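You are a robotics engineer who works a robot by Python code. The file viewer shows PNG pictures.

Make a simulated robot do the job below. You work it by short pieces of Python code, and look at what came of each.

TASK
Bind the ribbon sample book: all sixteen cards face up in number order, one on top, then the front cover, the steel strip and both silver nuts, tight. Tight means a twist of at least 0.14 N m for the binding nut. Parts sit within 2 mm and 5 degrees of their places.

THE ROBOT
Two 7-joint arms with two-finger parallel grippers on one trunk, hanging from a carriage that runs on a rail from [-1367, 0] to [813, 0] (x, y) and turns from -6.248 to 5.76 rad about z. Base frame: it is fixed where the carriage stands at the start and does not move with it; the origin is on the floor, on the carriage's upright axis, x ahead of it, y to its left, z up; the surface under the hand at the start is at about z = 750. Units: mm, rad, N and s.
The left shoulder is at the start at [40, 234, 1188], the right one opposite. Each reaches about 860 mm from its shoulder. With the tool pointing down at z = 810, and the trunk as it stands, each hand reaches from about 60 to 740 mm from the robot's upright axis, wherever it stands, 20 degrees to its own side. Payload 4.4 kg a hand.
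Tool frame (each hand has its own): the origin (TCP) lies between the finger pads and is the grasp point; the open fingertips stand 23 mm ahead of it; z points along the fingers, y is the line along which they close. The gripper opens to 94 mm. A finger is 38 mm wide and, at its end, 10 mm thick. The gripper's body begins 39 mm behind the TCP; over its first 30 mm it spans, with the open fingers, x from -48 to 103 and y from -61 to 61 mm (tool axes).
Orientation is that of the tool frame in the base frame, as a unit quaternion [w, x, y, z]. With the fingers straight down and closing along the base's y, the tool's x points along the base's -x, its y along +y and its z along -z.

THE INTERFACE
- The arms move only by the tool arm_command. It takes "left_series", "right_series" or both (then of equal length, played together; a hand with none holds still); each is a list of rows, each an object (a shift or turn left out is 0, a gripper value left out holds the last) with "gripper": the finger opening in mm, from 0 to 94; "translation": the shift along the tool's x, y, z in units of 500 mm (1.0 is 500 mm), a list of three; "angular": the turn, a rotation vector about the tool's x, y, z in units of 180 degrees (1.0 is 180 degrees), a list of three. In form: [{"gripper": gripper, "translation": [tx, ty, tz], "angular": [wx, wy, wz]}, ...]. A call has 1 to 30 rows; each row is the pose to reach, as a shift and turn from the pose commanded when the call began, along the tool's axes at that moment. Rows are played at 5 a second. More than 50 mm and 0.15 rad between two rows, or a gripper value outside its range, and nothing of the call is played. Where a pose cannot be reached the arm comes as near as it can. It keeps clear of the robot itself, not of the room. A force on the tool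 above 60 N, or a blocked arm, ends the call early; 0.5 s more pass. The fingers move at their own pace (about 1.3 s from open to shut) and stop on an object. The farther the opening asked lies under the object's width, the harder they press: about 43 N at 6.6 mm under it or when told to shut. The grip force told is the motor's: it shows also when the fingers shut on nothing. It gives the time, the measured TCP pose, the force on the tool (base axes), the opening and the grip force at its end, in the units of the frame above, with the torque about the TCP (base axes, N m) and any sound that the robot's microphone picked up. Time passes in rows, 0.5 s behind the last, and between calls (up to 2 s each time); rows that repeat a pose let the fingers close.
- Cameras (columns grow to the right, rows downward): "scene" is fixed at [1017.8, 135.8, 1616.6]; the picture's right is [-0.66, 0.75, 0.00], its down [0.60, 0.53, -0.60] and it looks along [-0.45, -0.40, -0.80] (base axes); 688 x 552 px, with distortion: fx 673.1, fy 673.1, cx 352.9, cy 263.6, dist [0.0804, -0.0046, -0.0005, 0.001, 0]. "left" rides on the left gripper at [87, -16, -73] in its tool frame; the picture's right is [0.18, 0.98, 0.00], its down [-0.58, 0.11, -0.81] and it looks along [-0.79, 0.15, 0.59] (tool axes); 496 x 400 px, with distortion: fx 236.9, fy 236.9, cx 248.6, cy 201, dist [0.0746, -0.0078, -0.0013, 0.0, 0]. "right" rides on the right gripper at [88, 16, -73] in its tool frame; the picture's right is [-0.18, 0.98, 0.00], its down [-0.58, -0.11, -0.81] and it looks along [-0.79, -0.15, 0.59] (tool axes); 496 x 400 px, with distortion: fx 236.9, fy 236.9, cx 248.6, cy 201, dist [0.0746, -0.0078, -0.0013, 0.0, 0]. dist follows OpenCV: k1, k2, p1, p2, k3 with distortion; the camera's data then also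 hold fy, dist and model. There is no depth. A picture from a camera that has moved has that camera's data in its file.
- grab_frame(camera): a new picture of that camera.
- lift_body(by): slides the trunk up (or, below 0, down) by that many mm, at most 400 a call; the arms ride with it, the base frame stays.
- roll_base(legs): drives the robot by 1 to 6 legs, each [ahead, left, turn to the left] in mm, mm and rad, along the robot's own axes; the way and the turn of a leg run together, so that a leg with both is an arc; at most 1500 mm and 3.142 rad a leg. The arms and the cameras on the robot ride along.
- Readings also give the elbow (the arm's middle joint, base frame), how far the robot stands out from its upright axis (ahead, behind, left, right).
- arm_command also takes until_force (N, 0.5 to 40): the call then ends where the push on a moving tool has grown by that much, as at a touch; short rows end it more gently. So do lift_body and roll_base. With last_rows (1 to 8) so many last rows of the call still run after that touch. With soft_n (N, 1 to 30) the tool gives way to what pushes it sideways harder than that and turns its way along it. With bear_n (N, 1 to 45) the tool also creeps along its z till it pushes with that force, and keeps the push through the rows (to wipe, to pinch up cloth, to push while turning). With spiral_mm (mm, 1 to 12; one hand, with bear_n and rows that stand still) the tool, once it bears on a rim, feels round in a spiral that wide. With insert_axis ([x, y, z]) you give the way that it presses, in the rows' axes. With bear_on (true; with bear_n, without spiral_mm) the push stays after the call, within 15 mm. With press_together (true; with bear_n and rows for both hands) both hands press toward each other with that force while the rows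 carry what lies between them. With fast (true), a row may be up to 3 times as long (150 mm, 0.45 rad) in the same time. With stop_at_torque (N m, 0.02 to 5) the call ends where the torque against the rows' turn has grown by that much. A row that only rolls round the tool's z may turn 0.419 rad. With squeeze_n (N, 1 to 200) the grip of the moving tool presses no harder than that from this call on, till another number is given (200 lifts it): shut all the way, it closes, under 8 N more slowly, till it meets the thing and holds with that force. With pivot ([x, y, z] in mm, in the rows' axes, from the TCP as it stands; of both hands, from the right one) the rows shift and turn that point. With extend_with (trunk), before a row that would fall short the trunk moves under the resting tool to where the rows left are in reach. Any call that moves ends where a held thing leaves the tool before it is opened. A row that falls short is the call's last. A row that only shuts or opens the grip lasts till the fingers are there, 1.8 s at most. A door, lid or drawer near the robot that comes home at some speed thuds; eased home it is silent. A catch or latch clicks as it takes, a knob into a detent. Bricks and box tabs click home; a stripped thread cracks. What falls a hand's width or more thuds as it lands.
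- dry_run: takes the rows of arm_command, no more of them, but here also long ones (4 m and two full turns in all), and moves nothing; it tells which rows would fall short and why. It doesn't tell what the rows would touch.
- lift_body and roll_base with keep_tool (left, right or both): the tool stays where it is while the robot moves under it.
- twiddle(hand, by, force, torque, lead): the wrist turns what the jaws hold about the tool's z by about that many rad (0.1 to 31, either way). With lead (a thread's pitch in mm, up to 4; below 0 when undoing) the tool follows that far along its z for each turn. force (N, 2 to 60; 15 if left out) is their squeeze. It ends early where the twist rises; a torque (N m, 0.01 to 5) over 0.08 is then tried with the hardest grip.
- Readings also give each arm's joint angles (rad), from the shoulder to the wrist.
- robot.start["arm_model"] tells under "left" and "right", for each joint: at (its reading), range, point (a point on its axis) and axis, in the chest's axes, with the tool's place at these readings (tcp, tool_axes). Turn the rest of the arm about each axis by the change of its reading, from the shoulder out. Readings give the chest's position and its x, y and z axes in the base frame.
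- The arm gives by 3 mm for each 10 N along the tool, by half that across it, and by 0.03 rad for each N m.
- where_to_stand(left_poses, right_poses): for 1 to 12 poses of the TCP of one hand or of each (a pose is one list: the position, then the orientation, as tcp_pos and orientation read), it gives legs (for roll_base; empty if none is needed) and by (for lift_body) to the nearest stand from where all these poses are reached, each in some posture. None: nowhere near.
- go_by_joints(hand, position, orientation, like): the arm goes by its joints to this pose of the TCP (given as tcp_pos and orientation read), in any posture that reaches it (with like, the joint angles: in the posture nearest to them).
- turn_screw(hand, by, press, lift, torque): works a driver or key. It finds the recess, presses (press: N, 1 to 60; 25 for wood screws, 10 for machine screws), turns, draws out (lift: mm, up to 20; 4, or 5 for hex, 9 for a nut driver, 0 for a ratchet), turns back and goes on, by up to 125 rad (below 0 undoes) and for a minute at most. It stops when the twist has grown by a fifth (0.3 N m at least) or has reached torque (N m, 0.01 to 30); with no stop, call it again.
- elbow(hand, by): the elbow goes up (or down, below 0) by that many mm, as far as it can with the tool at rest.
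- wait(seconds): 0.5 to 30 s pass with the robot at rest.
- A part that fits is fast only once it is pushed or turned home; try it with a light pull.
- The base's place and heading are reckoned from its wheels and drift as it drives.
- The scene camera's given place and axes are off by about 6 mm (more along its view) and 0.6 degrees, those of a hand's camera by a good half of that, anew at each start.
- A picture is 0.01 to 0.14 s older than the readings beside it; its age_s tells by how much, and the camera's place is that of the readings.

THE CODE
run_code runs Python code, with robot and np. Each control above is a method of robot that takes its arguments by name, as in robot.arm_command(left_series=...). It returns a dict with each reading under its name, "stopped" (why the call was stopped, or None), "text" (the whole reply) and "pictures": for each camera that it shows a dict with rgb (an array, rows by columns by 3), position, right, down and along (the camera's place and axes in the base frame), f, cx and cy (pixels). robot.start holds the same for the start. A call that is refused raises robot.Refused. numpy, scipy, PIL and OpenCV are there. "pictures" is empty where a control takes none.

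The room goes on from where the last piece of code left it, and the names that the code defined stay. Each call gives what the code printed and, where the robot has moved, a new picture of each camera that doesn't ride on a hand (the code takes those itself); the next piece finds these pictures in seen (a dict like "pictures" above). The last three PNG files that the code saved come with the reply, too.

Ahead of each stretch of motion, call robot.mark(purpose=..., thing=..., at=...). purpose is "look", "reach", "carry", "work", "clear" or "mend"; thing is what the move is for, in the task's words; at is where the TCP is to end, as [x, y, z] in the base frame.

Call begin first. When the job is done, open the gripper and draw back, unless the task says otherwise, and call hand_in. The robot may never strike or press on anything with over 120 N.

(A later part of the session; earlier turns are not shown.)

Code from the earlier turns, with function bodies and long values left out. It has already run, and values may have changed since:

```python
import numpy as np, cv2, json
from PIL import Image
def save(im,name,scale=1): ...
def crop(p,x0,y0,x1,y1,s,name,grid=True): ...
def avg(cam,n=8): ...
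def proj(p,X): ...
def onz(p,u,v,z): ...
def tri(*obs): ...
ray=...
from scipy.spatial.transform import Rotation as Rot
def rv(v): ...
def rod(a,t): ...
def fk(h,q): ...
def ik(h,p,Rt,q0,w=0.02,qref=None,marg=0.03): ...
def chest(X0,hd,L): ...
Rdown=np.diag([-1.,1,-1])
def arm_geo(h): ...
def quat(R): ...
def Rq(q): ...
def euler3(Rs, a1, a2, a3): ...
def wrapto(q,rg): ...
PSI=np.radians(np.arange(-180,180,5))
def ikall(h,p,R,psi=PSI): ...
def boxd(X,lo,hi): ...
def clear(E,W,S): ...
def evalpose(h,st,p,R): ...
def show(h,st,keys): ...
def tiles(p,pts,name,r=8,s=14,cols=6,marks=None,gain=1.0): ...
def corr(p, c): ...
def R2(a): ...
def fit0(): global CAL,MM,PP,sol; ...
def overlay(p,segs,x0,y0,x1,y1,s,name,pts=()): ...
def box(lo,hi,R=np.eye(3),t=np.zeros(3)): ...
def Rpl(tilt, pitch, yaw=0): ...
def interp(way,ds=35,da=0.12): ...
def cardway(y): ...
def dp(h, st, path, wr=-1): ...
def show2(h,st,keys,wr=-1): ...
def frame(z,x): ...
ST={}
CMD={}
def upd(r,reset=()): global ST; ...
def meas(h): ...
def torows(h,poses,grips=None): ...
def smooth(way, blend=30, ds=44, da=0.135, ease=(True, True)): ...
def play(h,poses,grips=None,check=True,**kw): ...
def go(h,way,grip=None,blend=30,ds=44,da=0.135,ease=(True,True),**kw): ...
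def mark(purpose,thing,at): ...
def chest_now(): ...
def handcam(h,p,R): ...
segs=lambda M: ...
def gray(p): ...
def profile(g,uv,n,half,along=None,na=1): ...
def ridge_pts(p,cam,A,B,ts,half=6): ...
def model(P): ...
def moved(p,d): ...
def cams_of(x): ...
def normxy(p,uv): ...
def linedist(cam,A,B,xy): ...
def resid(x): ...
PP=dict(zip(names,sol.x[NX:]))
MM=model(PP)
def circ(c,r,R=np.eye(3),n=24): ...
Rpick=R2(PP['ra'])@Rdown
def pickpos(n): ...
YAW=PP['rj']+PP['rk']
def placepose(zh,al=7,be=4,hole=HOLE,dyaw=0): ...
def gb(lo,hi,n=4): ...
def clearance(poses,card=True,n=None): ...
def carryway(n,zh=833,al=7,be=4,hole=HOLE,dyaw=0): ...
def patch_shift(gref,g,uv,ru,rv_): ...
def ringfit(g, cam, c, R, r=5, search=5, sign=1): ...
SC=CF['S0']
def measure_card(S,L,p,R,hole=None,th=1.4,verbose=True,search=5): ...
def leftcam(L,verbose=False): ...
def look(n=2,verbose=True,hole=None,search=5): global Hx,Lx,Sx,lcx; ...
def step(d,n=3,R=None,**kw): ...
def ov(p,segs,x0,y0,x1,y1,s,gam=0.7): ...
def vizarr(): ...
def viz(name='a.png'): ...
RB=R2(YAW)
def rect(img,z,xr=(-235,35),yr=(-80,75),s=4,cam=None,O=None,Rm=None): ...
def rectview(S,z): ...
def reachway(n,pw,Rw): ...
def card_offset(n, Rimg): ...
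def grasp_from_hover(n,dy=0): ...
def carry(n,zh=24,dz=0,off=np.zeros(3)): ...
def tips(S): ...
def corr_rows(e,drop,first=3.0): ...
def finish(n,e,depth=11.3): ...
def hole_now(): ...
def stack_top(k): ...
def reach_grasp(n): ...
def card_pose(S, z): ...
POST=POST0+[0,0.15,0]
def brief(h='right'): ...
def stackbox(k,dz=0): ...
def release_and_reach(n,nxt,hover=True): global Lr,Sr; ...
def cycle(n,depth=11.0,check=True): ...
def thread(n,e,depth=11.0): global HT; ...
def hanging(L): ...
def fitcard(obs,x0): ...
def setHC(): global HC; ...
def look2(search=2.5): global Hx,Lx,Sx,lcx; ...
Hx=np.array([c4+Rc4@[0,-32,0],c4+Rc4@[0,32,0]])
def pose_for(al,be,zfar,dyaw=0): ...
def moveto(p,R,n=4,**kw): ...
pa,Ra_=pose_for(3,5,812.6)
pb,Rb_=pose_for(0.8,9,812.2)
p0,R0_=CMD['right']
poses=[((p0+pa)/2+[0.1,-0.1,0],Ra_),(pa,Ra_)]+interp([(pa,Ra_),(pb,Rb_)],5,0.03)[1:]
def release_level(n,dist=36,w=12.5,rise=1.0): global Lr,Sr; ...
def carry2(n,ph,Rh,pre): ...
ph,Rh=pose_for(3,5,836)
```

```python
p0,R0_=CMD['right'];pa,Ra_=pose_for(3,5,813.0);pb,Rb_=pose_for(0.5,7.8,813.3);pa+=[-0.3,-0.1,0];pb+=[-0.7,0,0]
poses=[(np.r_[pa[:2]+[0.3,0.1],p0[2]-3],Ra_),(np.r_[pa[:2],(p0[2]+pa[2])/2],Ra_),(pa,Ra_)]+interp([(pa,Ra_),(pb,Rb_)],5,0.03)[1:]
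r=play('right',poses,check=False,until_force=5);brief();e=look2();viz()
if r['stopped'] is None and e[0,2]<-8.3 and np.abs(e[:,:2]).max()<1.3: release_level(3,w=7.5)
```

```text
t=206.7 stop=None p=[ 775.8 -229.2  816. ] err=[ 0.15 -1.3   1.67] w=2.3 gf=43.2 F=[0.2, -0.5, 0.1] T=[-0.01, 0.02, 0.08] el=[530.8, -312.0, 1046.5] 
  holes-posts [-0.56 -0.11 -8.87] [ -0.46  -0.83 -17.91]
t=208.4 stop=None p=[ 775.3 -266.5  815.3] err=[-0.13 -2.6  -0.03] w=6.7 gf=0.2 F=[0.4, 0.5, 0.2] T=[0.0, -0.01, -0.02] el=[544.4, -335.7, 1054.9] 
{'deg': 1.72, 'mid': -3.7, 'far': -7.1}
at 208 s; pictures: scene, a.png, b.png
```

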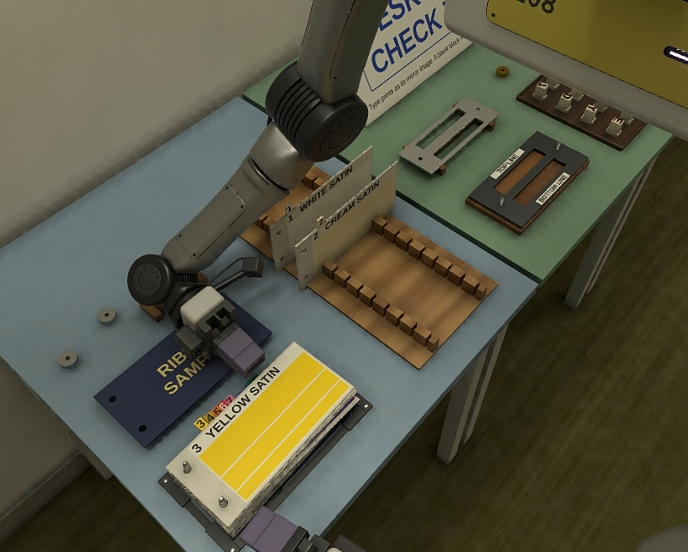

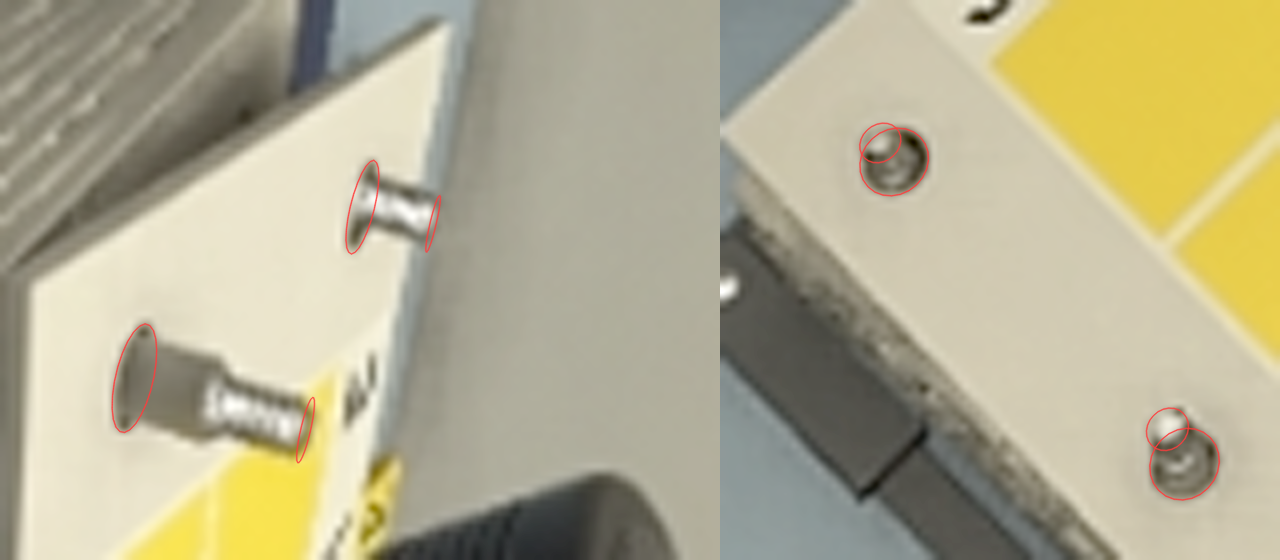

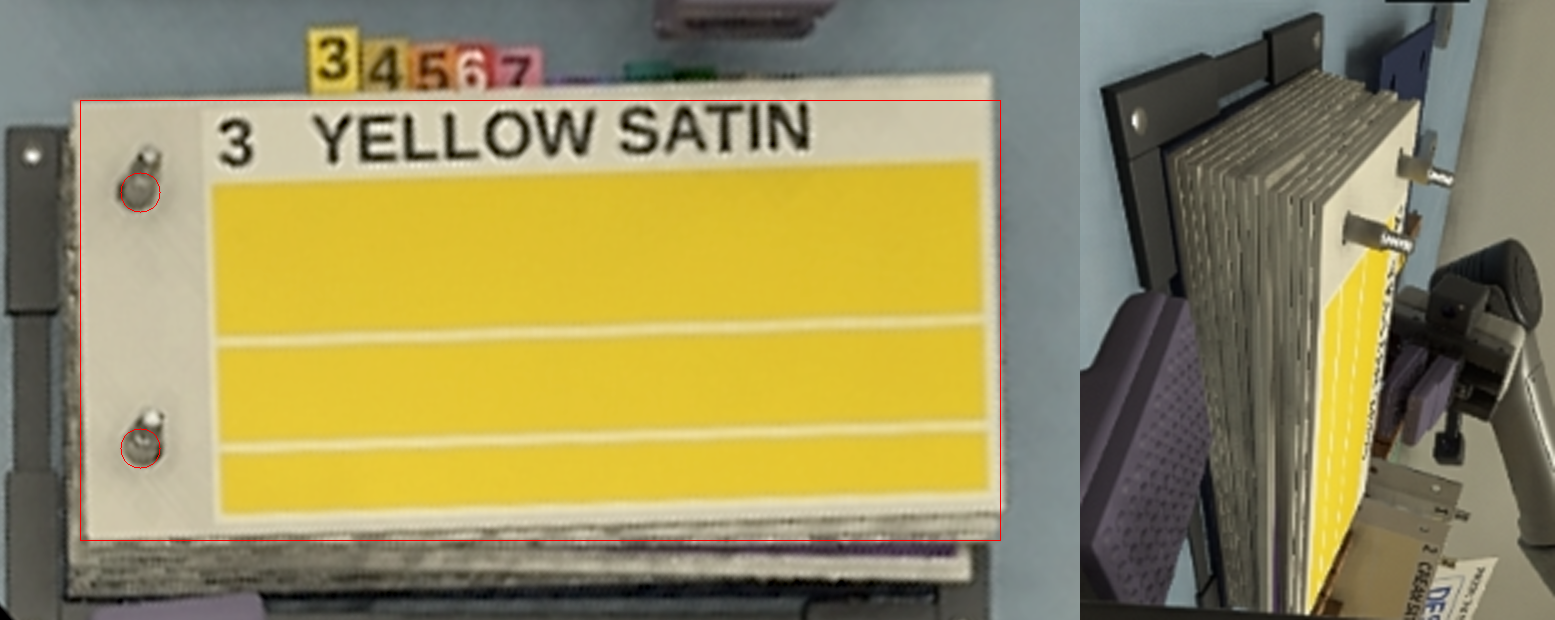

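```python
def Rend(phi): # in the rack: tool leans toward the holes, camera up
    s,c=np.sin(np.radians(phi)),np.cos(np.radians(phi));return R2(PP['ra'])@frame([s,0,-c],[c,0,s])
def Rflat(Rp,al,be=0): return R2(YAW)@rv([0,np.radians(al),0])@rv([np.radians(90-be),0,0])@R2(-PP['ra'])@Rp
def iknow(p,R,h='right'):
    c,Rc=chest_now();r=ikall(h,Rc.T@(np.array(p,float)-c),Rc.T@R)
    if r is None:return None
    Q,marg,E,W=r;return Q,marg,E@Rc.T+c
def show3(p,R,h='right',stepn=4):
    Q,marg,E=iknow(p,R,h);print('pose',np.array(p).round())
    for wr in(-1,1):
        m=np.where((Q[:,:,5]*wr>0)&(Q[:,:,1]<1.7),marg,-1);j=m.argmax(1);m=m.max(1)
        for i in np.where(m>0.05)[0][::stepn]:print('   ',wr,round(np.degrees(PSI[i])),Q[i,j[i]],E[i].round())
print(ST['right_joint angles'])
for phi in(65,):
    show3([394,-311,836],Rend(phi));show3([710,-201,828],Rflat(Rend(phi),6))
show3([705,-341,812],frame([1,0,-.2],[0,-1,0]))
crop(Sr,225,90,510,375,4,'a.png')
```

```text
[-0.033, 0.255, 0.169, 0.916, 1.573, -1.759, -0.67]
pose [ 394 -311  836]
    -1 -150 [-1.1  -0.06  0.31  1.36  2.8  -0.93  0.36] [ 205. -221. 1216.]
    -1 -130 [-1.01 -0.25  0.61  1.36  2.41 -1.05  0.6 ] [ 228. -161. 1195.]
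    -1 80 [-0.2   0.69 -2.1   1.36 -1.29 -1.9  -0.56] [ 452. -452. 1117.]
    -1 100 [-0.46  0.75 -1.65  1.36 -1.56 -1.67 -0.6 ] [ 395. -468. 1150.]
    -1 120 [-0.73  0.72 -1.18  1.36 -1.82 -1.44 -0.57] [ 336. -460. 1181.]
    -1 140 [-0.94  0.61 -0.76  1.36 -2.1  -1.22 -0.48] [ 281. -430. 1207.]
    -1 160 [-1.07  0.44 -0.41  1.36 -2.43 -1.04 -0.32] [ 237. -382. 1223.]
    1 -150 [-1.1  -0.06  0.31  1.36 -0.34  0.93 -2.78] [ 205. -221. 1216.]
    1 -130 [-1.01 -0.25  0.61  1.36 -0.73  1.05 -2.54] [ 228. -161. 1195.]
    1 80 [-0.2   0.69 -2.1   1.36  1.85  1.9   2.58] [ 452. -452. 1117.]
    1 100 [-0.46  0.75 -1.65  1.36  1.58  1.67  2.54] [ 395. -468. 1150.]
    1 120 [-0.73  0.72 -1.18  1.36  1.32  1.44  2.57] [ 336. -460. 1181.]
    1 140 [-0.94  0.61 -0.76  1.36  1.04  1.22  2.66] [ 281. -430. 1207.]
    1 160 [-1.07  0.44 -0.41  1.36  0.71  1.04  2.83] [ 237. -382. 1223.]
pose [ 710 -201  828]
    -1 -175 [ 0.56  0.53 -2.45  1.42 -1.27 -1.68  0.97] [ 682. -403. 1117.]
    -1 -155 [ 0.36  0.66 -2.06  1.42 -1.52 -1.44  0.93] [ 623. -440. 1115.]
    -1 -135 [ 0.09  0.72 -1.61  1.42 -1.78 -1.2   0.95] [ 554. -455. 1112.]
    -1 -115 [-0.18  0.68 -1.16  1.42 -2.07 -0.97  1.04] [ 484. -446. 1106.]
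    -1 -95 [-0.39  0.56 -0.76  1.42 -2.46 -0.79  1.24] [ 422. -413. 1100.]
    -1 -50 [-0.59  0.12 -0.06  1.42  2.66 -0.73  2.03] [ 345. -278. 1087.]
    -1 -30 [-0.57 -0.09  0.22  1.42  2.23 -0.88  2.29] [ 349. -208. 1082.]
    -1 -10 [-0.49 -0.29  0.51  1.42  1.9  -1.1   2.42] [ 376. -143. 1080.]
    1 -175 [ 0.56  0.53 -2.45  1.42  1.87  1.68 -2.17] [ 682. -403. 1117.]
    1 -155 [ 0.36  0.66 -2.06  1.42  1.62  1.44 -2.21] [ 623. -440. 1115.]
    1 -135 [ 0.09  0.72 -1.61  1.42  1.36  1.2  -2.19] [ 554. -455. 1112.]
    1 -115 [-0.18  0.68 -1.16  1.42  1.07  0.97 -2.1 ] [ 484. -446. 1106.]
    1 -95 [-0.39  0.56 -0.76  1.42  0.69  0.79 -1.9 ] [ 422. -413. 1100.]
    1 -75 [-0.52  0.38 -0.42  1.42  0.19  0.68 -1.57] [ 375. -361. 1094.]
    1 -55 [-0.58  0.18 -0.13  1.42 -0.36  0.7  -1.2 ] [ 348. -296. 1088.]
    1 -35 [-0.58 -0.04  0.15  1.42 -0.82  0.84 -0.91] [ 346. -225. 1083.]
    1 -15 [-0.52 -0.24  0.44  1.42 -1.17  1.04 -0.74] [ 367. -158. 1081.]
pose [ 705 -341  812]
    -1 -180 [ 0.2   0.81 -1.84  1.38 -1.31 -1.5   1.03] [ 574. -483. 1137.]
    -1 -160 [-0.1   0.81 -1.34  1.38 -1.56 -1.27  0.99] [ 505. -484. 1135.]
    -1 -140 [-0.36  0.72 -0.88  1.38 -1.83 -1.03  1.02] [ 440. -463. 1128.]
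    -1 -120 [-0.53  0.56 -0.5   1.38 -2.16 -0.82  1.14] [ 387. -420. 1118.]
    -1 -100 [-0.6   0.37 -0.18  1.38 -2.61 -0.65  1.4 ] [ 352. -363. 1106.]
    -1 -60 [-0.56 -0.04  0.38  1.38  2.54 -0.67  2.17] [ 350. -230. 1081.]
    -1 -40 [-0.46 -0.22  0.68  1.38  2.11 -0.85  2.4 ] [ 384. -171. 1071.]
    -1 45 [ 0.4  -0.34  2.2   1.38  0.93 -1.8   2.36] [ 648. -131. 1073.]
    -1 150 [ 0.54  0.63 -2.49  1.38 -0.9  -1.82  1.19] [ 666. -439. 1132.]
    -1 170 [ 0.33  0.77 -2.08  1.38 -1.18 -1.61  1.06] [ 607. -474. 1136.]
    1 -180 [ 0.2   0.81 -1.84  1.38  1.84  1.5  -2.12] [ 574. -483. 1137.]
    1 -160 [-0.1   0.81 -1.34  1.38  1.58  1.27 -2.15] [ 505. -484. 1135.]
    1 -140 [-0.36  0.72 -0.88  1.38  1.31  1.03 -2.12] [ 440. -463. 1128.]
    1 -120 [-0.53  0.56 -0.5   1.38  0.98  0.82 -2.  ] [ 387. -420. 1118.]
    1 -100 [-0.6   0.37 -0.18  1.38  0.54  0.65 -1.74] [ 352. -363. 1106.]
    1 -80 [-0.61  0.16  0.1   1.38 -0.04  0.6  -1.35] [ 339. -297. 1093.]
    1 -60 [-0.56 -0.04  0.38  1.38 -0.61  0.67 -0.97] [ 350. -230. 1081.]
    1 -40 [-0.46 -0.22  0.68  1.38 -1.03  0.85 -0.74] [ 384. -171. 1071.]
    1 45 [ 0.4  -0.34  2.2   1.38 -2.21  1.8  -0.78] [ 648. -131. 1073.]
    1 150 [ 0.54  0.63 -2.49  1.38  2.24  1.82 -1.96] [ 666. -439. 1132.]
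    1 170 [ 0.33  0.77 -2.08  1.38  1.96  1.61 -2.08] [ 607. -474. 1136.]
at 208 s; pictures: a.png
```

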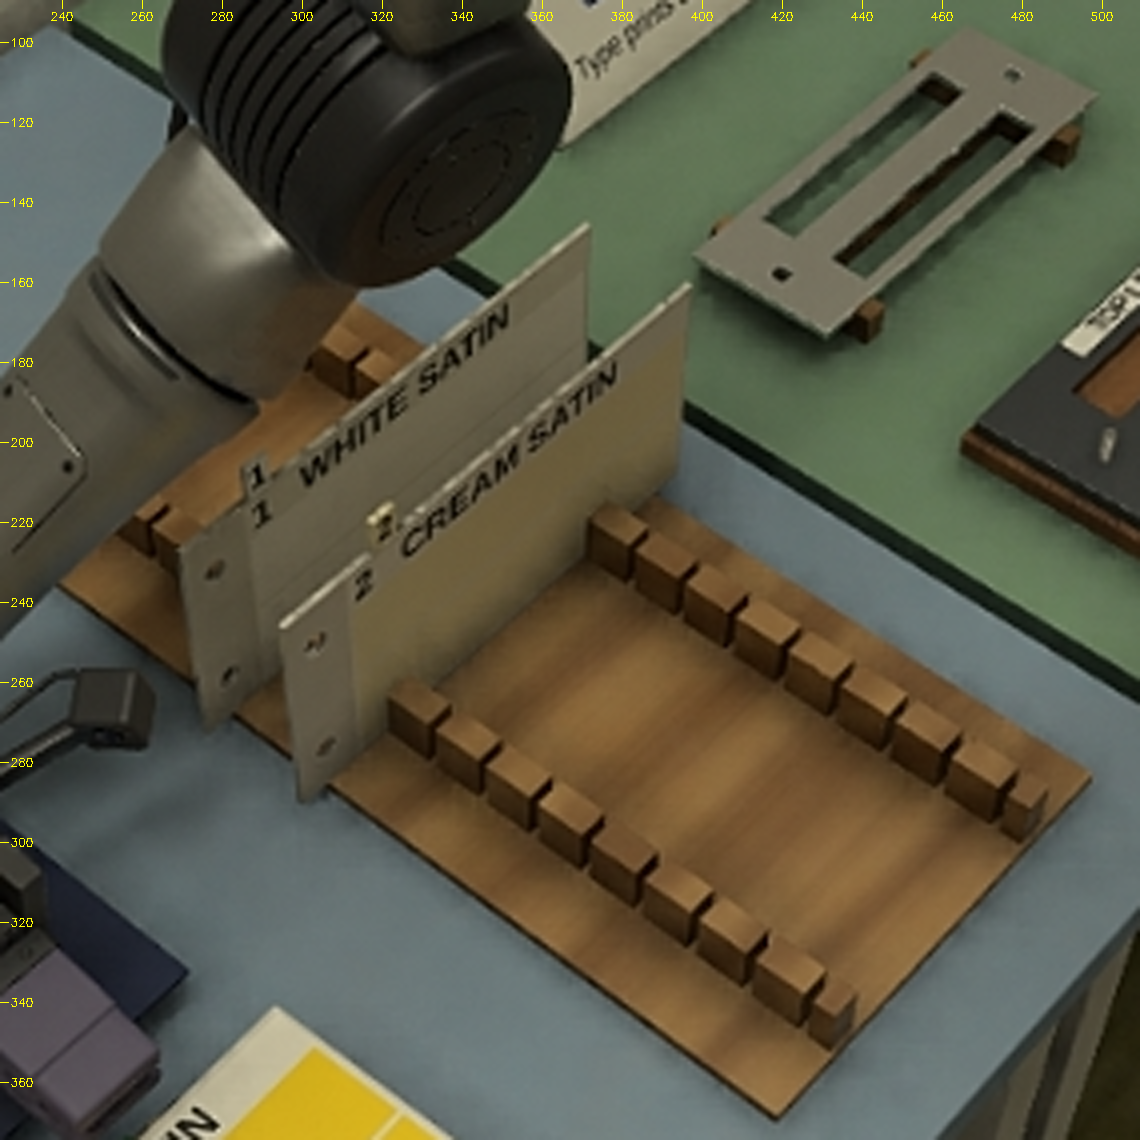

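```python
b=onz(SC,432.7,351.3,756.5);o,d=ray(SC,434,341.5);t=((b-o)[:2]@d[:2])/(d[:2]@d[:2]);print('tooth',b,o+d*t)
print('rack corners',onz(SC,418.7,368,756.5),onz(SC,497,283,756.5),onz(SC,239.5,235,756.5))
print('plate',onz(SC,398,153,770),onz(SC,431,172.5,770),onz(SC,498.5,113,770))
PHI=75
RE=Rend(PHI)
def endpos(n): return MM[f'b{n}']+R2(PP['ra'])@[-1,0.6,-41]
def cardframe_tool(Rp): return Rp.T@R2(PP['ra'])     # rack axes seen in the tool frame
A_=cardframe_tool(RE)
cardE=np.array([[x,0,z] for x in np.linspace(1,231,24) for z in np.linspace(-69,41,12)])@A_.T
HCE=np.array([[216,1.45,41-23],[216,1.45,41-87]])@A_.T
fing=gb([-19,-22,-39],[19,22,23],4)
handE=np.r_[gb([-25,-50,-97],[25,50,-39],5),gb([-48,-16,-90],[-25,16,-39]),gb([72,0,-92],[104,32,-55]),gb([-45,-45,-200],[45,45,-105]),fing]
def obstacles(cards,stack_z):
    O={f'c{n}':(np.array([392,MM[f'a{n}'][1]-2,750]),np.array([624,MM[f'a{n}'][1]+3,882])) for n in cards}
    O.update(comb1=(np.array([570,-505,750]),np.array([586,-95,779])),comb2=(np.array([432,-505,750]),np.array([448,-95,779])),stack=(np.array([707,-255,750]),np.array([941,-116,stack_z])),
      cover=(np.array([708,-397,750]),np.array([939,-286,770])),plate=(np.array([100,-400,750]),np.array([340,-80,785])),sign=(np.array([-160,-650,750]),np.array([265,-485,968])),
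      p1=(POST[0]-[4,4,60],POST[0]+[4,4,0]),p2=(POST[1]-[4,4,60],POST[1]+[4,4,0]),left=(np.array([875,-80,790]),np.array([1025,150,925])))
    return O
def report(poses,cloud,O):
    for p,R in poses:
        X=cloud@R.T+p;ds={k:boxd(X,lo,hi).min() for k,(lo,hi) in O.items()};k=sorted(ds,key=ds.get)[:2]
        print(p.round(),R[:,2].round(2),[(a,round(ds[a])) for a in k],X[:,2].min().round())
def reachway_end(n):
    pw,Rw=CMD['right'];pg=endpos(n)
    Rmid=R2(np.radians(100))@Rdown
    return [(pw+[-3,0,40],Rw),(np.array([640,-290,945]),rv([0.3,0,0])@R2(np.radians(45))@Rdown),(np.array([440,pg[1]+15,945]),rv([0,-0.6,0])@R2(np.radians(140))@Rdown),(pg+[-45,0,55],RE),(pg-RE[:,2]*40,RE),(pg,RE)]
def reachway_end(n):
    pw,Rw=CMD['right'];pg=endpos(n);w=Rot.from_matrix(Rw.T@RE).as_rotvec();S_=lambda f:Rw@rv(w*f)
    return [(pw+[0,0,45],Rw),(np.array([690,-260,945]),S_(0.3)),(np.array([420,pg[1]+20,945]),S_(0.85)),(pg+[-48,0,50],RE),(pg-RE[:,2]*42,RE),(pg,RE)]
poses,_=smooth([CMD['right']]+reachway_end(2),20);print(len(poses));report(poses,handE,obstacles([1,2],802))
print(robot.dry_run(right_series=torows('right',poses))['text'])
```

```text
tooth [573.63 -93.04 756.5 ] [573.96 -93.66 783.85]
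rack corners [608.57 -91.7  756.5 ] [410.24 -91.17 756.5 ] [ 607.2  -465.38  756.5 ]
plate [ 295.74 -381.48  770.  ] [ 296.09 -307.27  770.  ] [  89.18 -306.1   770.  ]
23
[ 775. -264.  829.] [ 0.    0.99 -0.14] [('stack', 2), ('cover', 15)] 785.0
[ 773. -264.  858.] [ 0.01  0.99 -0.13] [('stack', 30), ('cover', 42)] 812.0
[ 757. -263.  878.] [ 0.09  0.99 -0.07] [('c2', 27), ('c1', 31)] 829.0
[ 741. -262.  894.] [ 0.17  0.98 -0.01] [('c2', 32), ('c1', 41)] 841.0
[ 725. -262.  910.] [0.26 0.97 0.04] [('c1', 17), ('c2', 38)] 848.0
[ 709. -261.  926.] [0.35 0.94 0.08] [('c1', 7), ('c2', 20)] 853.0
[ 692. -260.  941.] [0.43 0.9  0.11] [('c1', 10), ('c2', 12)] 860.0
[ 667. -263.  945.] [0.52 0.85 0.13] [('c1', 0), ('c2', 5)] 858.0
[ 639. -266.  945.] [0.6  0.79 0.14] [('c1', 3), ('c2', 3)] 854.0
[ 611. -269.  945.] [0.67 0.73 0.15] [('c1', 0), ('c2', 0)] 853.0
[ 583. -273.  945.] [0.74 0.66 0.14] [('c2', 0), ('c1', 1)] 854.0
[ 555. -276.  945.] [0.81 0.58 0.12] [('c1', 1), ('c2', 3)] 858.0
[ 527. -279.  945.] [0.86 0.5  0.1 ] [('c2', 0), ('c1', 2)] 864.0
[ 499. -282.  945.] [0.91 0.42 0.06] [('c2', 5), ('c1', 20)] 873.0
[ 471. -286.  945.] [0.94 0.34 0.02] [('c2', 11), ('c1', 28)] 884.0
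[ 443. -289.  945.] [ 0.97  0.26 -0.03] [('c2', 17), ('c1', 38)] 893.0
[ 415. -293.  939.] [ 0.98  0.18 -0.09] [('c2', 22), ('c1', 44)] 893.0
[ 387. -300.  914.] [ 0.98  0.1  -0.16] [('c2', 11), ('c1', 41)] 872.0
[ 358. -308.  888.] [ 0.97  0.03 -0.22] [('c2', 12), ('c1', 35)] 849.0
[ 349. -312.  852.] [ 0.97 -0.   -0.26] [('c2', 16), ('plate', 31)] 816.0
[ 368. -312.  832.] [ 0.97 -0.   -0.26] [('c2', 4), ('plate', 11)] 796.0
[ 385. -312.  827.] [ 0.97 -0.   -0.26] [('c2', 4), ('plate', 6)] 791.0
[ 392. -312.  825.] [ 0.97 -0.   -0.26] [('c2', 4), ('plate', 4)] 789.0
every row is in reach
at 208 s; pictures: scene
```

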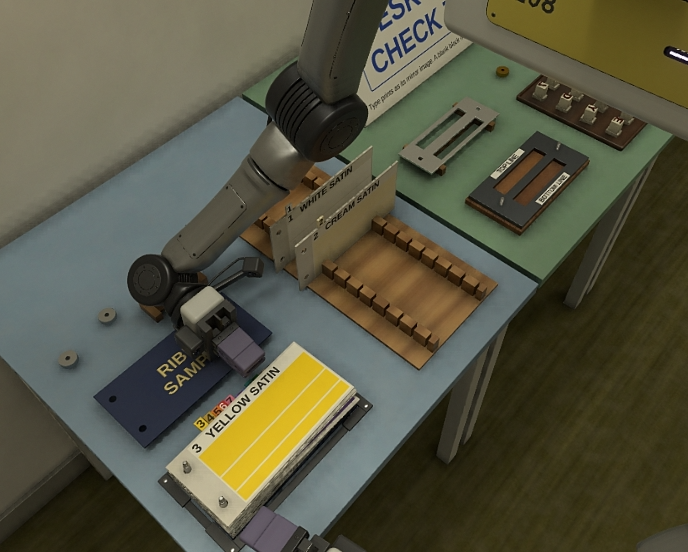

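```python
def obstacles(cards,stack_z):
    O={f'c{n}':(np.array([392,MM[f'a{n}'][1]-2,750]),np.array([624,MM[f'a{n}'][1]+3,882])) for n in cards}
    O.update(comb1=(np.array([564,-505,750]),np.array([583,-90,784])),comb2=(np.array([434,-505,750]),np.array([453,-90,784])),stack=(np.array([707,-255,750]),np.array([941,-116,stack_z])),
      cover=(np.array([708,-397,750]),np.array([939,-286,770])),plate=(np.array([80,-400,750]),np.array([300,-290,775])),sign=(np.array([-160,-650,750]),np.array([265,-485,968])),
      p1=(POST[0]-[4,4,60],POST[0]+[4,4,0]),p2=(POST[1]-[4,4,60],POST[1]+[4,4,0]),left=(np.array([875,-80,790]),np.array([1025,150,925])))
    return O
def azel(az,el,roll):
    # tool direction by azimuth/elevation; roll 0: camera to the left of it, 90: camera up
    a,e_,r_=np.radians([az,el,roll]);z=np.array([np.cos(a)*np.cos(e_),np.sin(a)*np.cos(e_),np.sin(e_)]);l=np.array([-np.sin(a),np.cos(a),0]);u=np.cross(z,l)
    return frame(z,l*np.cos(r_)+u*np.sin(r_))
def reachway_end(n):
    pw,Rw=CMD['right'];pg=endpos(n)
    return [(pw+[0,-3,40],Rw),(np.array([705,-275,925]),azel(90,-55,0)),(np.array([560,-260,945]),azel(60,-80,45)),(np.array([400,pg[1]+15,930]),azel(5,-42,88)),(pg+[-46,0,48],azel(0,-22,90)),(pg-RE[:,2]*42,RE),(pg,RE)]
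poses,_=smooth([CMD['right']]+reachway_end(2),20,da=0.145);print(len(poses));report(poses,handE,obstacles([1,2],802))
if len(poses)<=30:print(robot.dry_run(right_series=torows('right',poses))['text'])
def jointpath(q0,q1,n=14,h='right'):
    c,Rc=chest_now();out=[]
    for t in np.linspace(0,1,n):
        P_,R_,pts,_=fk(h,q0+(q1-q0)*t);out.append((Rc@P_+c,Rc@R_))
    return out
def pickq(p,R,qlike,h='right'):
    Q,marg,E=iknow(p,R,h);cost=np.where(marg>0.1,((Q-qlike)**2).sum(2),99);i,j=np.unravel_index(cost.argmin(),cost.shape);return Q[i,j]
pg=endpos(2);q1=pickq(pg+[-46,0,48],azel(0,-22,90),np.array([-0.55,0.75,-1.5,1.4,-1.6,-1.6,-0.6]));print(q1)
q0=np.array(ST['right_joint angles']);report(jointpath(q0,q1),handE,obstacles([1,2],802))
```

```text
35
[ 775. -265.  830.] [ 0.    0.99 -0.14] [('stack', 3), ('cover', 15)] 785.0
[ 772. -267.  857.] [ 0.    0.98 -0.17] [('stack', 29), ('c1', 44)] 815.0
[ 760. -269.  871.] [ 0.    0.95 -0.31] [('c2', 33), ('c1', 37)] 835.0
[ 748. -270.  883.] [ 0.    0.9  -0.44] [('c2', 33), ('c1', 47)] 853.0
[ 735. -272.  895.] [ 0.    0.82 -0.57] [('c2', 45), ('stack', 63)] 864.0
[ 723. -273.  907.] [ 0.    0.73 -0.68] [('c2', 63), ('stack', 75)] 875.0
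[ 711. -274.  919.] [ 0.    0.63 -0.78] [('c2', 74), ('c1', 76)] 888.0
[ 695. -274.  926.] [ 0.03  0.55 -0.83] [('c2', 62), ('c1', 70)] 895.0
[ 679. -272.  929.] [ 0.06  0.52 -0.85] [('c2', 52), ('c1', 68)] 896.0
[ 664. -271.  931.] [ 0.09  0.48 -0.87] [('c2', 47), ('c1', 70)] 898.0
[ 649. -269.  933.] [ 0.11  0.43 -0.9 ] [('c2', 43), ('c1', 69)] 900.0
[ 633. -268.  935.] [ 0.12  0.39 -0.91] [('c2', 35), ('c1', 72)] 903.0
[ 618. -266.  937.] [ 0.13  0.34 -0.93] [('c2', 34), ('c1', 79)] 906.0
[ 602. -264.  939.] [ 0.13  0.29 -0.95] [('c2', 37), ('c1', 82)] 908.0
[ 587. -263.  941.] [ 0.12  0.24 -0.96] [('c2', 40), ('c1', 84)] 911.0
[ 571. -261.  943.] [ 0.1   0.19 -0.98] [('c2', 43), ('c1', 87)] 915.0
[ 556. -261.  945.] [ 0.1   0.17 -0.98] [('c2', 46), ('c1', 89)] 916.0
[ 543. -264.  943.] [ 0.15  0.2  -0.97] [('c2', 44), ('c1', 89)] 914.0
[ 530. -267.  942.] [ 0.21  0.24 -0.95] [('c2', 43), ('c1', 89)] 911.0
[ 517. -270.  941.] [ 0.27  0.26 -0.93] [('c2', 43), ('c1', 85)] 909.0
[ 504. -273.  940.] [ 0.33  0.27 -0.9 ] [('c2', 40), ('c1', 80)] 907.0
[ 491. -276.  939.] [ 0.39  0.28 -0.88] [('c2', 37), ('c1', 75)] 905.0
[ 478. -279.  937.] [ 0.46  0.27 -0.85] [('c2', 34), ('c1', 70)] 904.0
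[ 465. -282.  936.] [ 0.52  0.26 -0.82] [('c2', 31), ('c1', 66)] 902.0
[ 452. -285.  935.] [ 0.57  0.24 -0.79] [('c2', 28), ('c1', 62)] 901.0
[ 439. -288.  934.] [ 0.62  0.21 -0.76] [('c2', 26), ('c1', 58)] 901.0
[ 426. -291.  932.] [ 0.67  0.17 -0.73] [('c2', 24), ('c1', 54)] 900.0
[ 413. -294.  931.] [ 0.71  0.12 -0.7 ] [('c2', 21), ('c1', 51)] 900.0
[ 398. -297.  927.] [ 0.75  0.07 -0.66] [('c2', 17), ('c1', 46)] 897.0
[ 377. -303.  906.] [ 0.83  0.04 -0.55] [('c2', 6), ('c1', 38)] 877.0
[ 356. -309.  884.] [ 0.9   0.01 -0.43] [('c2', 11), ('c1', 34)] 856.0
[ 349. -312.  853.] [ 0.95 -0.   -0.31] [('c2', 15), ('c1', 32)] 820.0
[ 367. -312.  832.] [ 0.97 -0.   -0.26] [('c2', 4), ('plate', 25)] 796.0
[ 385. -312.  827.] [ 0.97 -0.   -0.26] [('c2', 4), ('plate', 25)] 791.0
[ 392. -312.  825.] [ 0.97 -0.   -0.26] [('c2', 4), ('plate', 24)] 789.0
[-0.59  0.75 -1.59  1.35 -1.68 -1.76 -0.6 ]
[ 776. -266.  816.] [ 0.01  0.99 -0.14] [('stack', 0), ('cover', 1)] 771.0
[ 713. -266.  777.] [-0.29  0.89 -0.34] [('stack', 0), ('cover', 0)] 740.0
[ 649. -284.  748.] [-0.57  0.67 -0.47] [('c1', 0), ('cover', 0)] 713.0
[ 592. -316.  730.] [-0.76  0.37 -0.53] [('c1', 0), ('c2', 0)] 694.0
[ 545. -355.  723.] [-0.85  0.01 -0.52] [('c1', 0), ('c2', 0)] 687.0
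[ 513. -394.  726.] [-0.82 -0.34 -0.47] [('c1', 0), ('c2', 0)] 690.0
[ 493. -427.  734.] [-0.66 -0.64 -0.39] [('c1', 0), ('c2', 0)] 700.0
[ 484. -448.  745.] [-0.4  -0.86 -0.32] [('c1', 0), ('c2', 0)] 709.0
[ 479. -454.  757.] [-0.09 -0.96 -0.27] [('c1', 0), ('c2', 0)] 719.0
[ 473. -444.  770.] [ 0.23 -0.94 -0.26] [('c1', 0), ('c2', 0)] 731.0
[ 459. -421.  785.] [ 0.52 -0.8  -0.28] [('c1', 0), ('c2', 0)] 747.0
[ 434. -387.  804.] [ 0.75 -0.58 -0.32] [('c1', 0), ('c2', 0)] 769.0
[ 396. -349.  833.] [ 0.88 -0.3  -0.36] [('c1', 0), ('c2', 6)] 800.0
[ 346. -312.  873.] [ 0.93 -0.   -0.37] [('c2', 18), ('c1', 34)] 843.0
at 208 s; pictures: none, as the robot has not moved
```

```python
DG=208.0
HC=np.array([[-209.2,3.0,22.5],[-209.0,3.0,86.5]])
cardpts=np.array([[x,0,z] for x in np.linspace(-223,7,24) for z in np.linspace(1,111,12)])
def reachposes(n):
    pw,Rw=CMD['right'];p0=pickpos(n)+[0,0.8,-1.0]
    way=[(pw+[-3,0,35],Rw),(np.array([690,0.55*pw[1]+0.45*p0[1],935]),Rpl(2,50,YAW)),(p0+[70,0,72],Rpick),(p0+[0,0,58],Rpick),(p0+[0,0,30],Rpick)]
    poses,_=smooth([CMD['right']]+way,22,ease=(True,False))
    return poses+[(p0+[0,0,z],Rpick) for z in(14,4,0,0)]
poses=reachposes(2);print(len(poses));report(poses,handE,obstacles([1,2],802))
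print(robot.dry_run(right_series=torows('right',poses))['text'])
ph,Rh=pose_for(6,1.5,832.5);print(ph)
def carryposes(p0,ph,Rh):
    ex=R2(PP['ra'])@[1,0,0]
    way=[(p0+[0,0,45],Rpick),(p0+ex*130+[0,0,80],Rpick),(np.array([690,0.3*p0[1]+0.7*ph[1],950]),Rpl(2,50,YAW)),(ph+[0,0,48],Rpl(5.5,5,YAW)),(ph+[0,0,22],Rh),(ph,Rh)]
    return smooth([(p0,Rpick)]+way,22)[0]
cp=carryposes(poses[-1][0],ph,Rh);print(len(cp));report(cp,np.r_[handE,cardpts],obstacles([1],802))
```

```text
19
[ 774. -264.  829.] [ 0.    0.99 -0.14] [('stack', 2), ('cover', 15)] 785.0
[ 767. -265.  855.] [ 0.    0.98 -0.18] [('stack', 27), ('c2', 39)] 812.0
[ 753. -269.  870.] [-0.    0.95 -0.3 ] [('c2', 26), ('c1', 31)] 834.0
[ 739. -273.  885.] [-0.    0.91 -0.42] [('c2', 31), ('c1', 44)] 855.0
[ 724. -276.  900.] [-0.01  0.84 -0.54] [('c2', 50), ('c1', 64)] 868.0
[ 710. -280.  915.] [-0.02  0.77 -0.64] [('c1', 67), ('c2', 69)] 882.0
[ 695. -284.  929.] [-0.02  0.68 -0.73] [('c2', 59), ('c1', 64)] 897.0
[ 665. -288.  935.] [-0.02  0.58 -0.81] [('c2', 35), ('c1', 60)] 903.0
[ 624. -293.  936.] [-0.02  0.47 -0.88] [('c2', 25), ('c1', 65)] 905.0
[ 583. -298.  937.] [-0.01  0.35 -0.94] [('c2', 25), ('c1', 58)] 907.0
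[ 543. -303.  937.] [-0.01  0.23 -0.97] [('c2', 28), ('c1', 51)] 909.0
[ 502. -307.  938.] [-0.    0.1  -0.99] [('c2', 32), ('c1', 47)] 912.0
[ 461. -311.  936.] [-0.    0.01 -1.  ] [('c2', 31), ('c1', 43)] 913.0
[ 420. -311.  928.] [ 0.  0. -1.] [('c2', 23), ('c1', 37)] 905.0
[ 400. -311.  896.] [ 0.  0. -1.] [('c2', 3), ('c1', 29)] 873.0
[ 400. -311.  880.] [ 0.  0. -1.] [('c2', 3), ('c1', 29)] 857.0
[ 400. -311.  870.] [ 0.  0. -1.] [('c2', 3), ('c1', 27)] 847.0
[ 400. -311.  866.] [ 0.  0. -1.] [('c2', 3), ('c1', 23)] 843.0
[ 400. -311.  866.] [ 0.  0. -1.] [('c2', 3), ('c1', 23)] 843.0
every row is in reach
[ 715.98 -229.36  851.97]
19
[ 400. -311.  880.] [ 0.  0. -1.] [('comb1', 0), ('comb2', 0)] 769.0
[ 406. -311.  907.] [ 0.  0. -1.] [('comb1', 12), ('comb2', 12)] 796.0
[ 445. -312.  923.] [ 0.  0. -1.] [('comb1', 28), ('comb2', 28)] 812.0
[ 486. -312.  934.] [ 0.  0. -1.] [('comb1', 39), ('c1', 41)] 823.0
[ 528. -310.  945.] [-0.    0.02 -1.  ] [('c1', 50), ('comb1', 50)] 834.0
[ 562. -300.  947.] [-0.01  0.14 -0.99] [('stack', 46), ('comb1', 53)] 836.0
[ 593. -289.  948.] [-0.01  0.27 -0.96] [('stack', 36), ('comb1', 57)] 838.0
[ 623. -278.  948.] [-0.02  0.39 -0.92] [('stack', 40), ('comb1', 70)] 842.0
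[ 653. -267.  949.] [-0.02  0.51 -0.86] [('stack', 46), ('p1', 53)] 848.0
[ 682. -257.  949.] [-0.02  0.62 -0.78] [('p1', 40), ('stack', 53)] 855.0
[ 693. -251.  943.] [-0.02  0.72 -0.69] [('p2', 43), ('p1', 47)] 857.0
[ 698. -247.  935.] [-0.02  0.8  -0.59] [('p2', 37), ('p1', 55)] 857.0
[ 702. -242.  927.] [-0.02  0.88 -0.48] [('p2', 36), ('stack', 57)] 859.0
[ 707. -238.  918.] [-0.02  0.93 -0.36] [('p2', 39), ('c1', 52)] 861.0
[ 711. -234.  910.] [-0.01  0.97 -0.24] [('p2', 44), ('c1', 44)] 865.0
[ 715. -231.  901.] [-0.    0.99 -0.12] [('left', 42), ('c1', 42)] 854.0
[ 716. -229.  877.] [ 0.    1.   -0.04] [('p2', 29), ('stack', 29)] 827.0
[ 716. -229.  859.] [ 0.    1.   -0.03] [('p2', 12), ('p1', 14)] 808.0
[ 716. -229.  852.] [ 0.    1.   -0.03] [('p2', 5), ('p1', 7)] 801.0
at 208 s; pictures: scene
```

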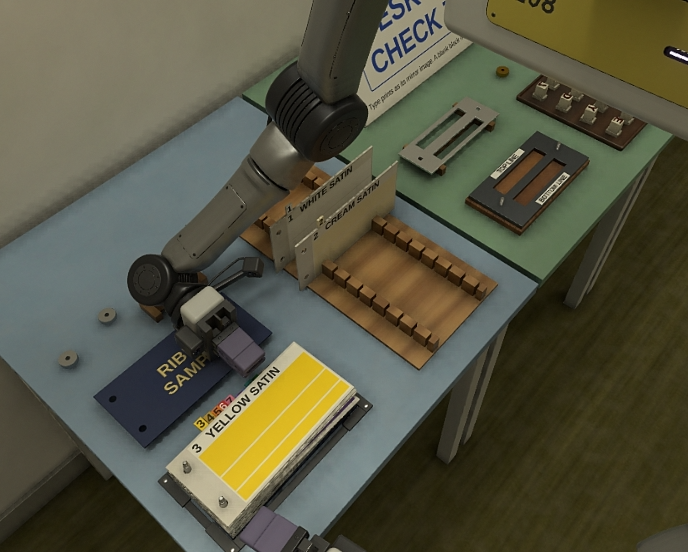

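```python
def fetch_corner(n):
    poses=reachposes(n);mark('reach',f'card {n}',poses[-1][0])
    r=play('right',poses,[12.5]*(len(poses)-1)+[0]);brief()
    assert r['stopped'] is None and ST['right_gripper_force']>30 and 1.2<ST['right_gripper_width']<4.5,'grasp'
def forearm_gap(p,R,el=None):
    W=p-162*R[:,2];el=np.array(ST['right_elbow']) if el is None else el
    X=np.linspace(W,el,60);return boxd(X,np.array([392,-367,750]),np.array([624,-361,867])).min().round(),boxd(X,np.array([590,-367,750]),np.array([607,-361,882])).min().round()
fetch_corner(2)
way=[(CMD['right'][0]+[0,0,45],Rpick),(CMD['right'][0]+R2(PP['ra'])@[130,0,80],Rpick),(np.array([690,0.3*CMD['right'][0][1]+0.7*ph[1],950]),Rpl(2,50,YAW)),(ph+[0,0,50],Rpl(5.5,5,YAW)),(ph+[0,0,30],Rh)]
mark('carry','card 2',ph-[0,0,24]);go('right',way,blend=22);brief();print(ST['right_joint angles'],forearm_gap(*meas('right')))
e=look2(7)
```

```text
t=214.2 stop=None p=[ 398.2 -311.9  865.6] err=[-1.62 -0.58 -0.54] w=2.7 gf=42.8 F=[0.6, -0.3, -0.2] T=[0.01, -0.04, 0.07] el=[388.2, -544.2, 1257.2] 
t=218.5 stop=None p=[ 715.6 -230.9  882.8] err=[-0.38 -1.54  0.83] w=2.6 gf=42.8 F=[-0.6, -0.8, -0.1] T=[-0.05, 0.03, 0.01] el=[502.4, -474.2, 1122.7] 
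[-0.168, 0.74, -0.656, 1.379, 2.463, -1.222, -0.67] (np.float64(89.0), np.float64(94.0))
  holes-posts [ 0.05 -2.17 36.42] [-3.16  0.89 36.14]
at 218 s; pictures: scene
```

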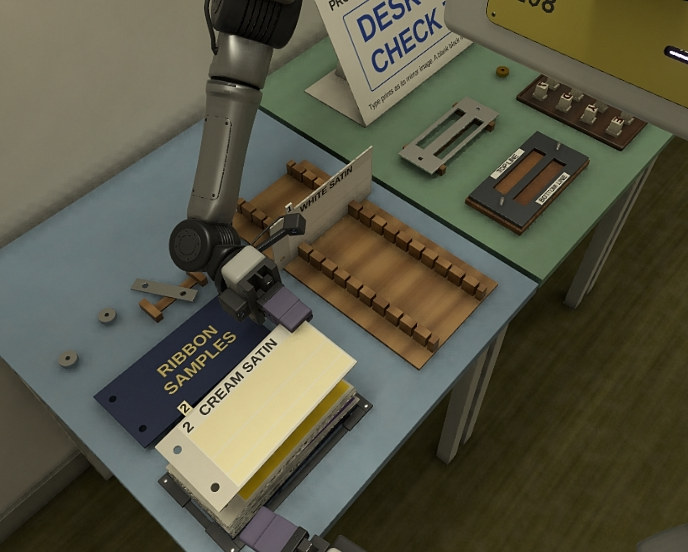

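```python
HC=np.array([[-209.2,3.0,22.5],[-209.0,3.0,86.5]])
p0,R0_=CMD['right'];Hp=HC@R0_.T+p0;Rp=np.c_[R0_[:,0],R0_[:,2],R0_[:,1]]
sg=[circ(h,5,Rp) for h in Hp]+box([-15,-55,-2.9],[215,55,0],Rp,Hp.mean(0))
Image.fromarray(np.hstack([ov(lcx,sg,230,40,330,250,4),ov(dict(SC,rgb=Sx['rgb']),sg,150,310,365,520,4)])).save('a.png')
```

```text
at 218 s; pictures: a.png
```

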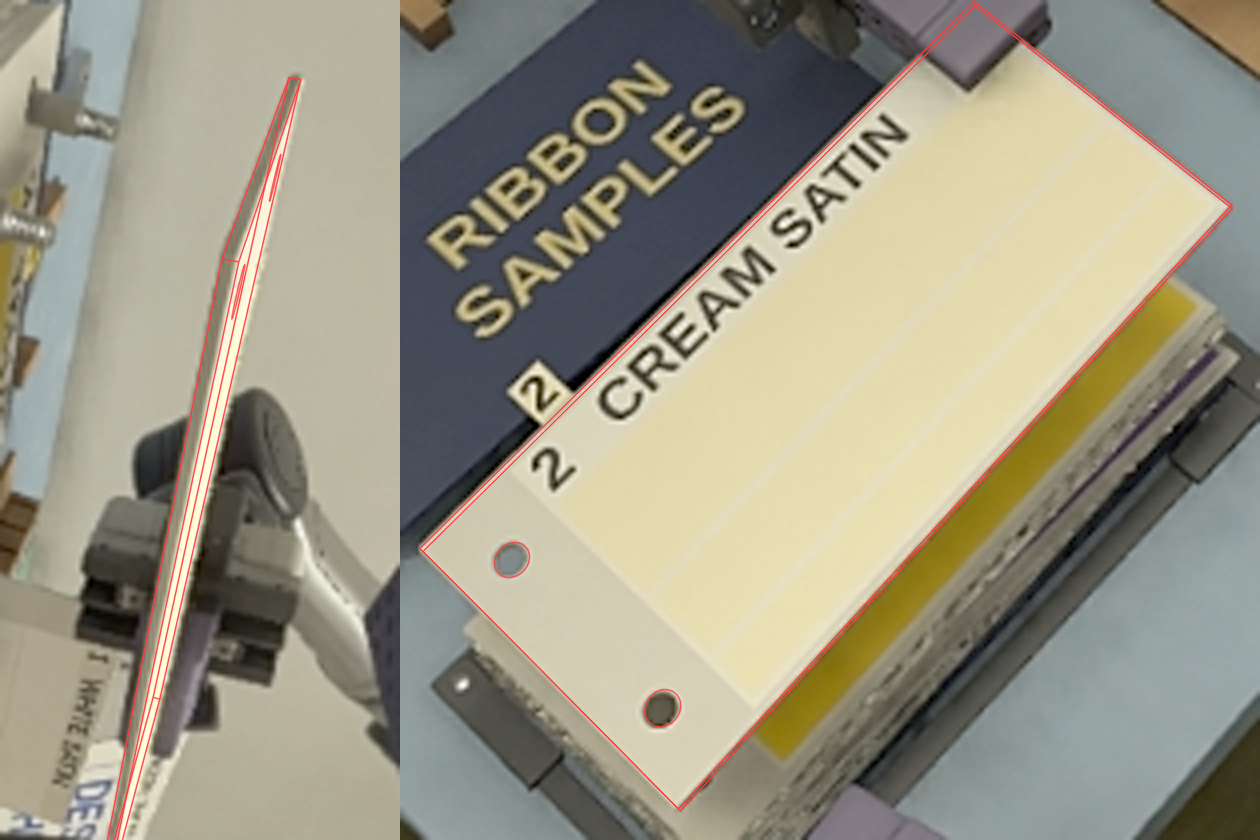

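```python
def thread2(al,be,zfar,drift=(0,-0.2)):
    p0,R0_=CMD['right'];pa,Ra_=pose_for(al,be,zfar);d=np.array(drift)
    assert np.abs(pa-p0)[:2].max()<6 and abs(np.linalg.norm(Hx[1]-Hx[0])-64)<1 and abs(Hx[1,0]-Hx[0,0]-0.4)<1.4
    poses=[(np.r_[pa[:2],p0[2]-2.5],Ra_),(np.r_[pa[:2]+d/2,(p0[2]+pa[2])/2],Ra_),(np.r_[pa[:2]+d,pa[2]],Ra_)]
    r=play('right',poses,check=False,until_force=3);brief();e=look2();return r,e
moveto(ph+[-0.3,0,0],Rh,3);brief();e=look2(4);A=vizarr()
r,e=thread2(6,1.5,809.3);print(forearm_gap(*meas('right')));Image.fromarray(np.vstack([A,vizarr()])).save('a.png')
```

```text
t=219.5 stop=None p=[ 714.3 -230.1  851.8] err=[-1.38 -0.74 -0.17] w=2.6 gf=42.6 F=[-0.1, 0.6, 0.3] T=[-0.02, 0.04, 0.0] el=[516.3, -454.6, 1109.0] 
  holes-posts [-0.22 -0.2   9.62] [-0.2   0.15  7.46]
t=221.1 stop=None p=[ 715.6 -230.2  830.3] err=[-0.44 -0.71  1.04] w=2.6 gf=43.2 F=[0.3, -0.2, -0.3] T=[-0.05, 0.0, 0.0] el=[522.2, -436.4, 1096.6] 
  holes-posts [  0.55   0.07 -11.2 ] [  0.42   0.18 -13.08]
(np.float64(65.0), np.float64(71.0))
at 221 s; pictures: scene, a.png
```

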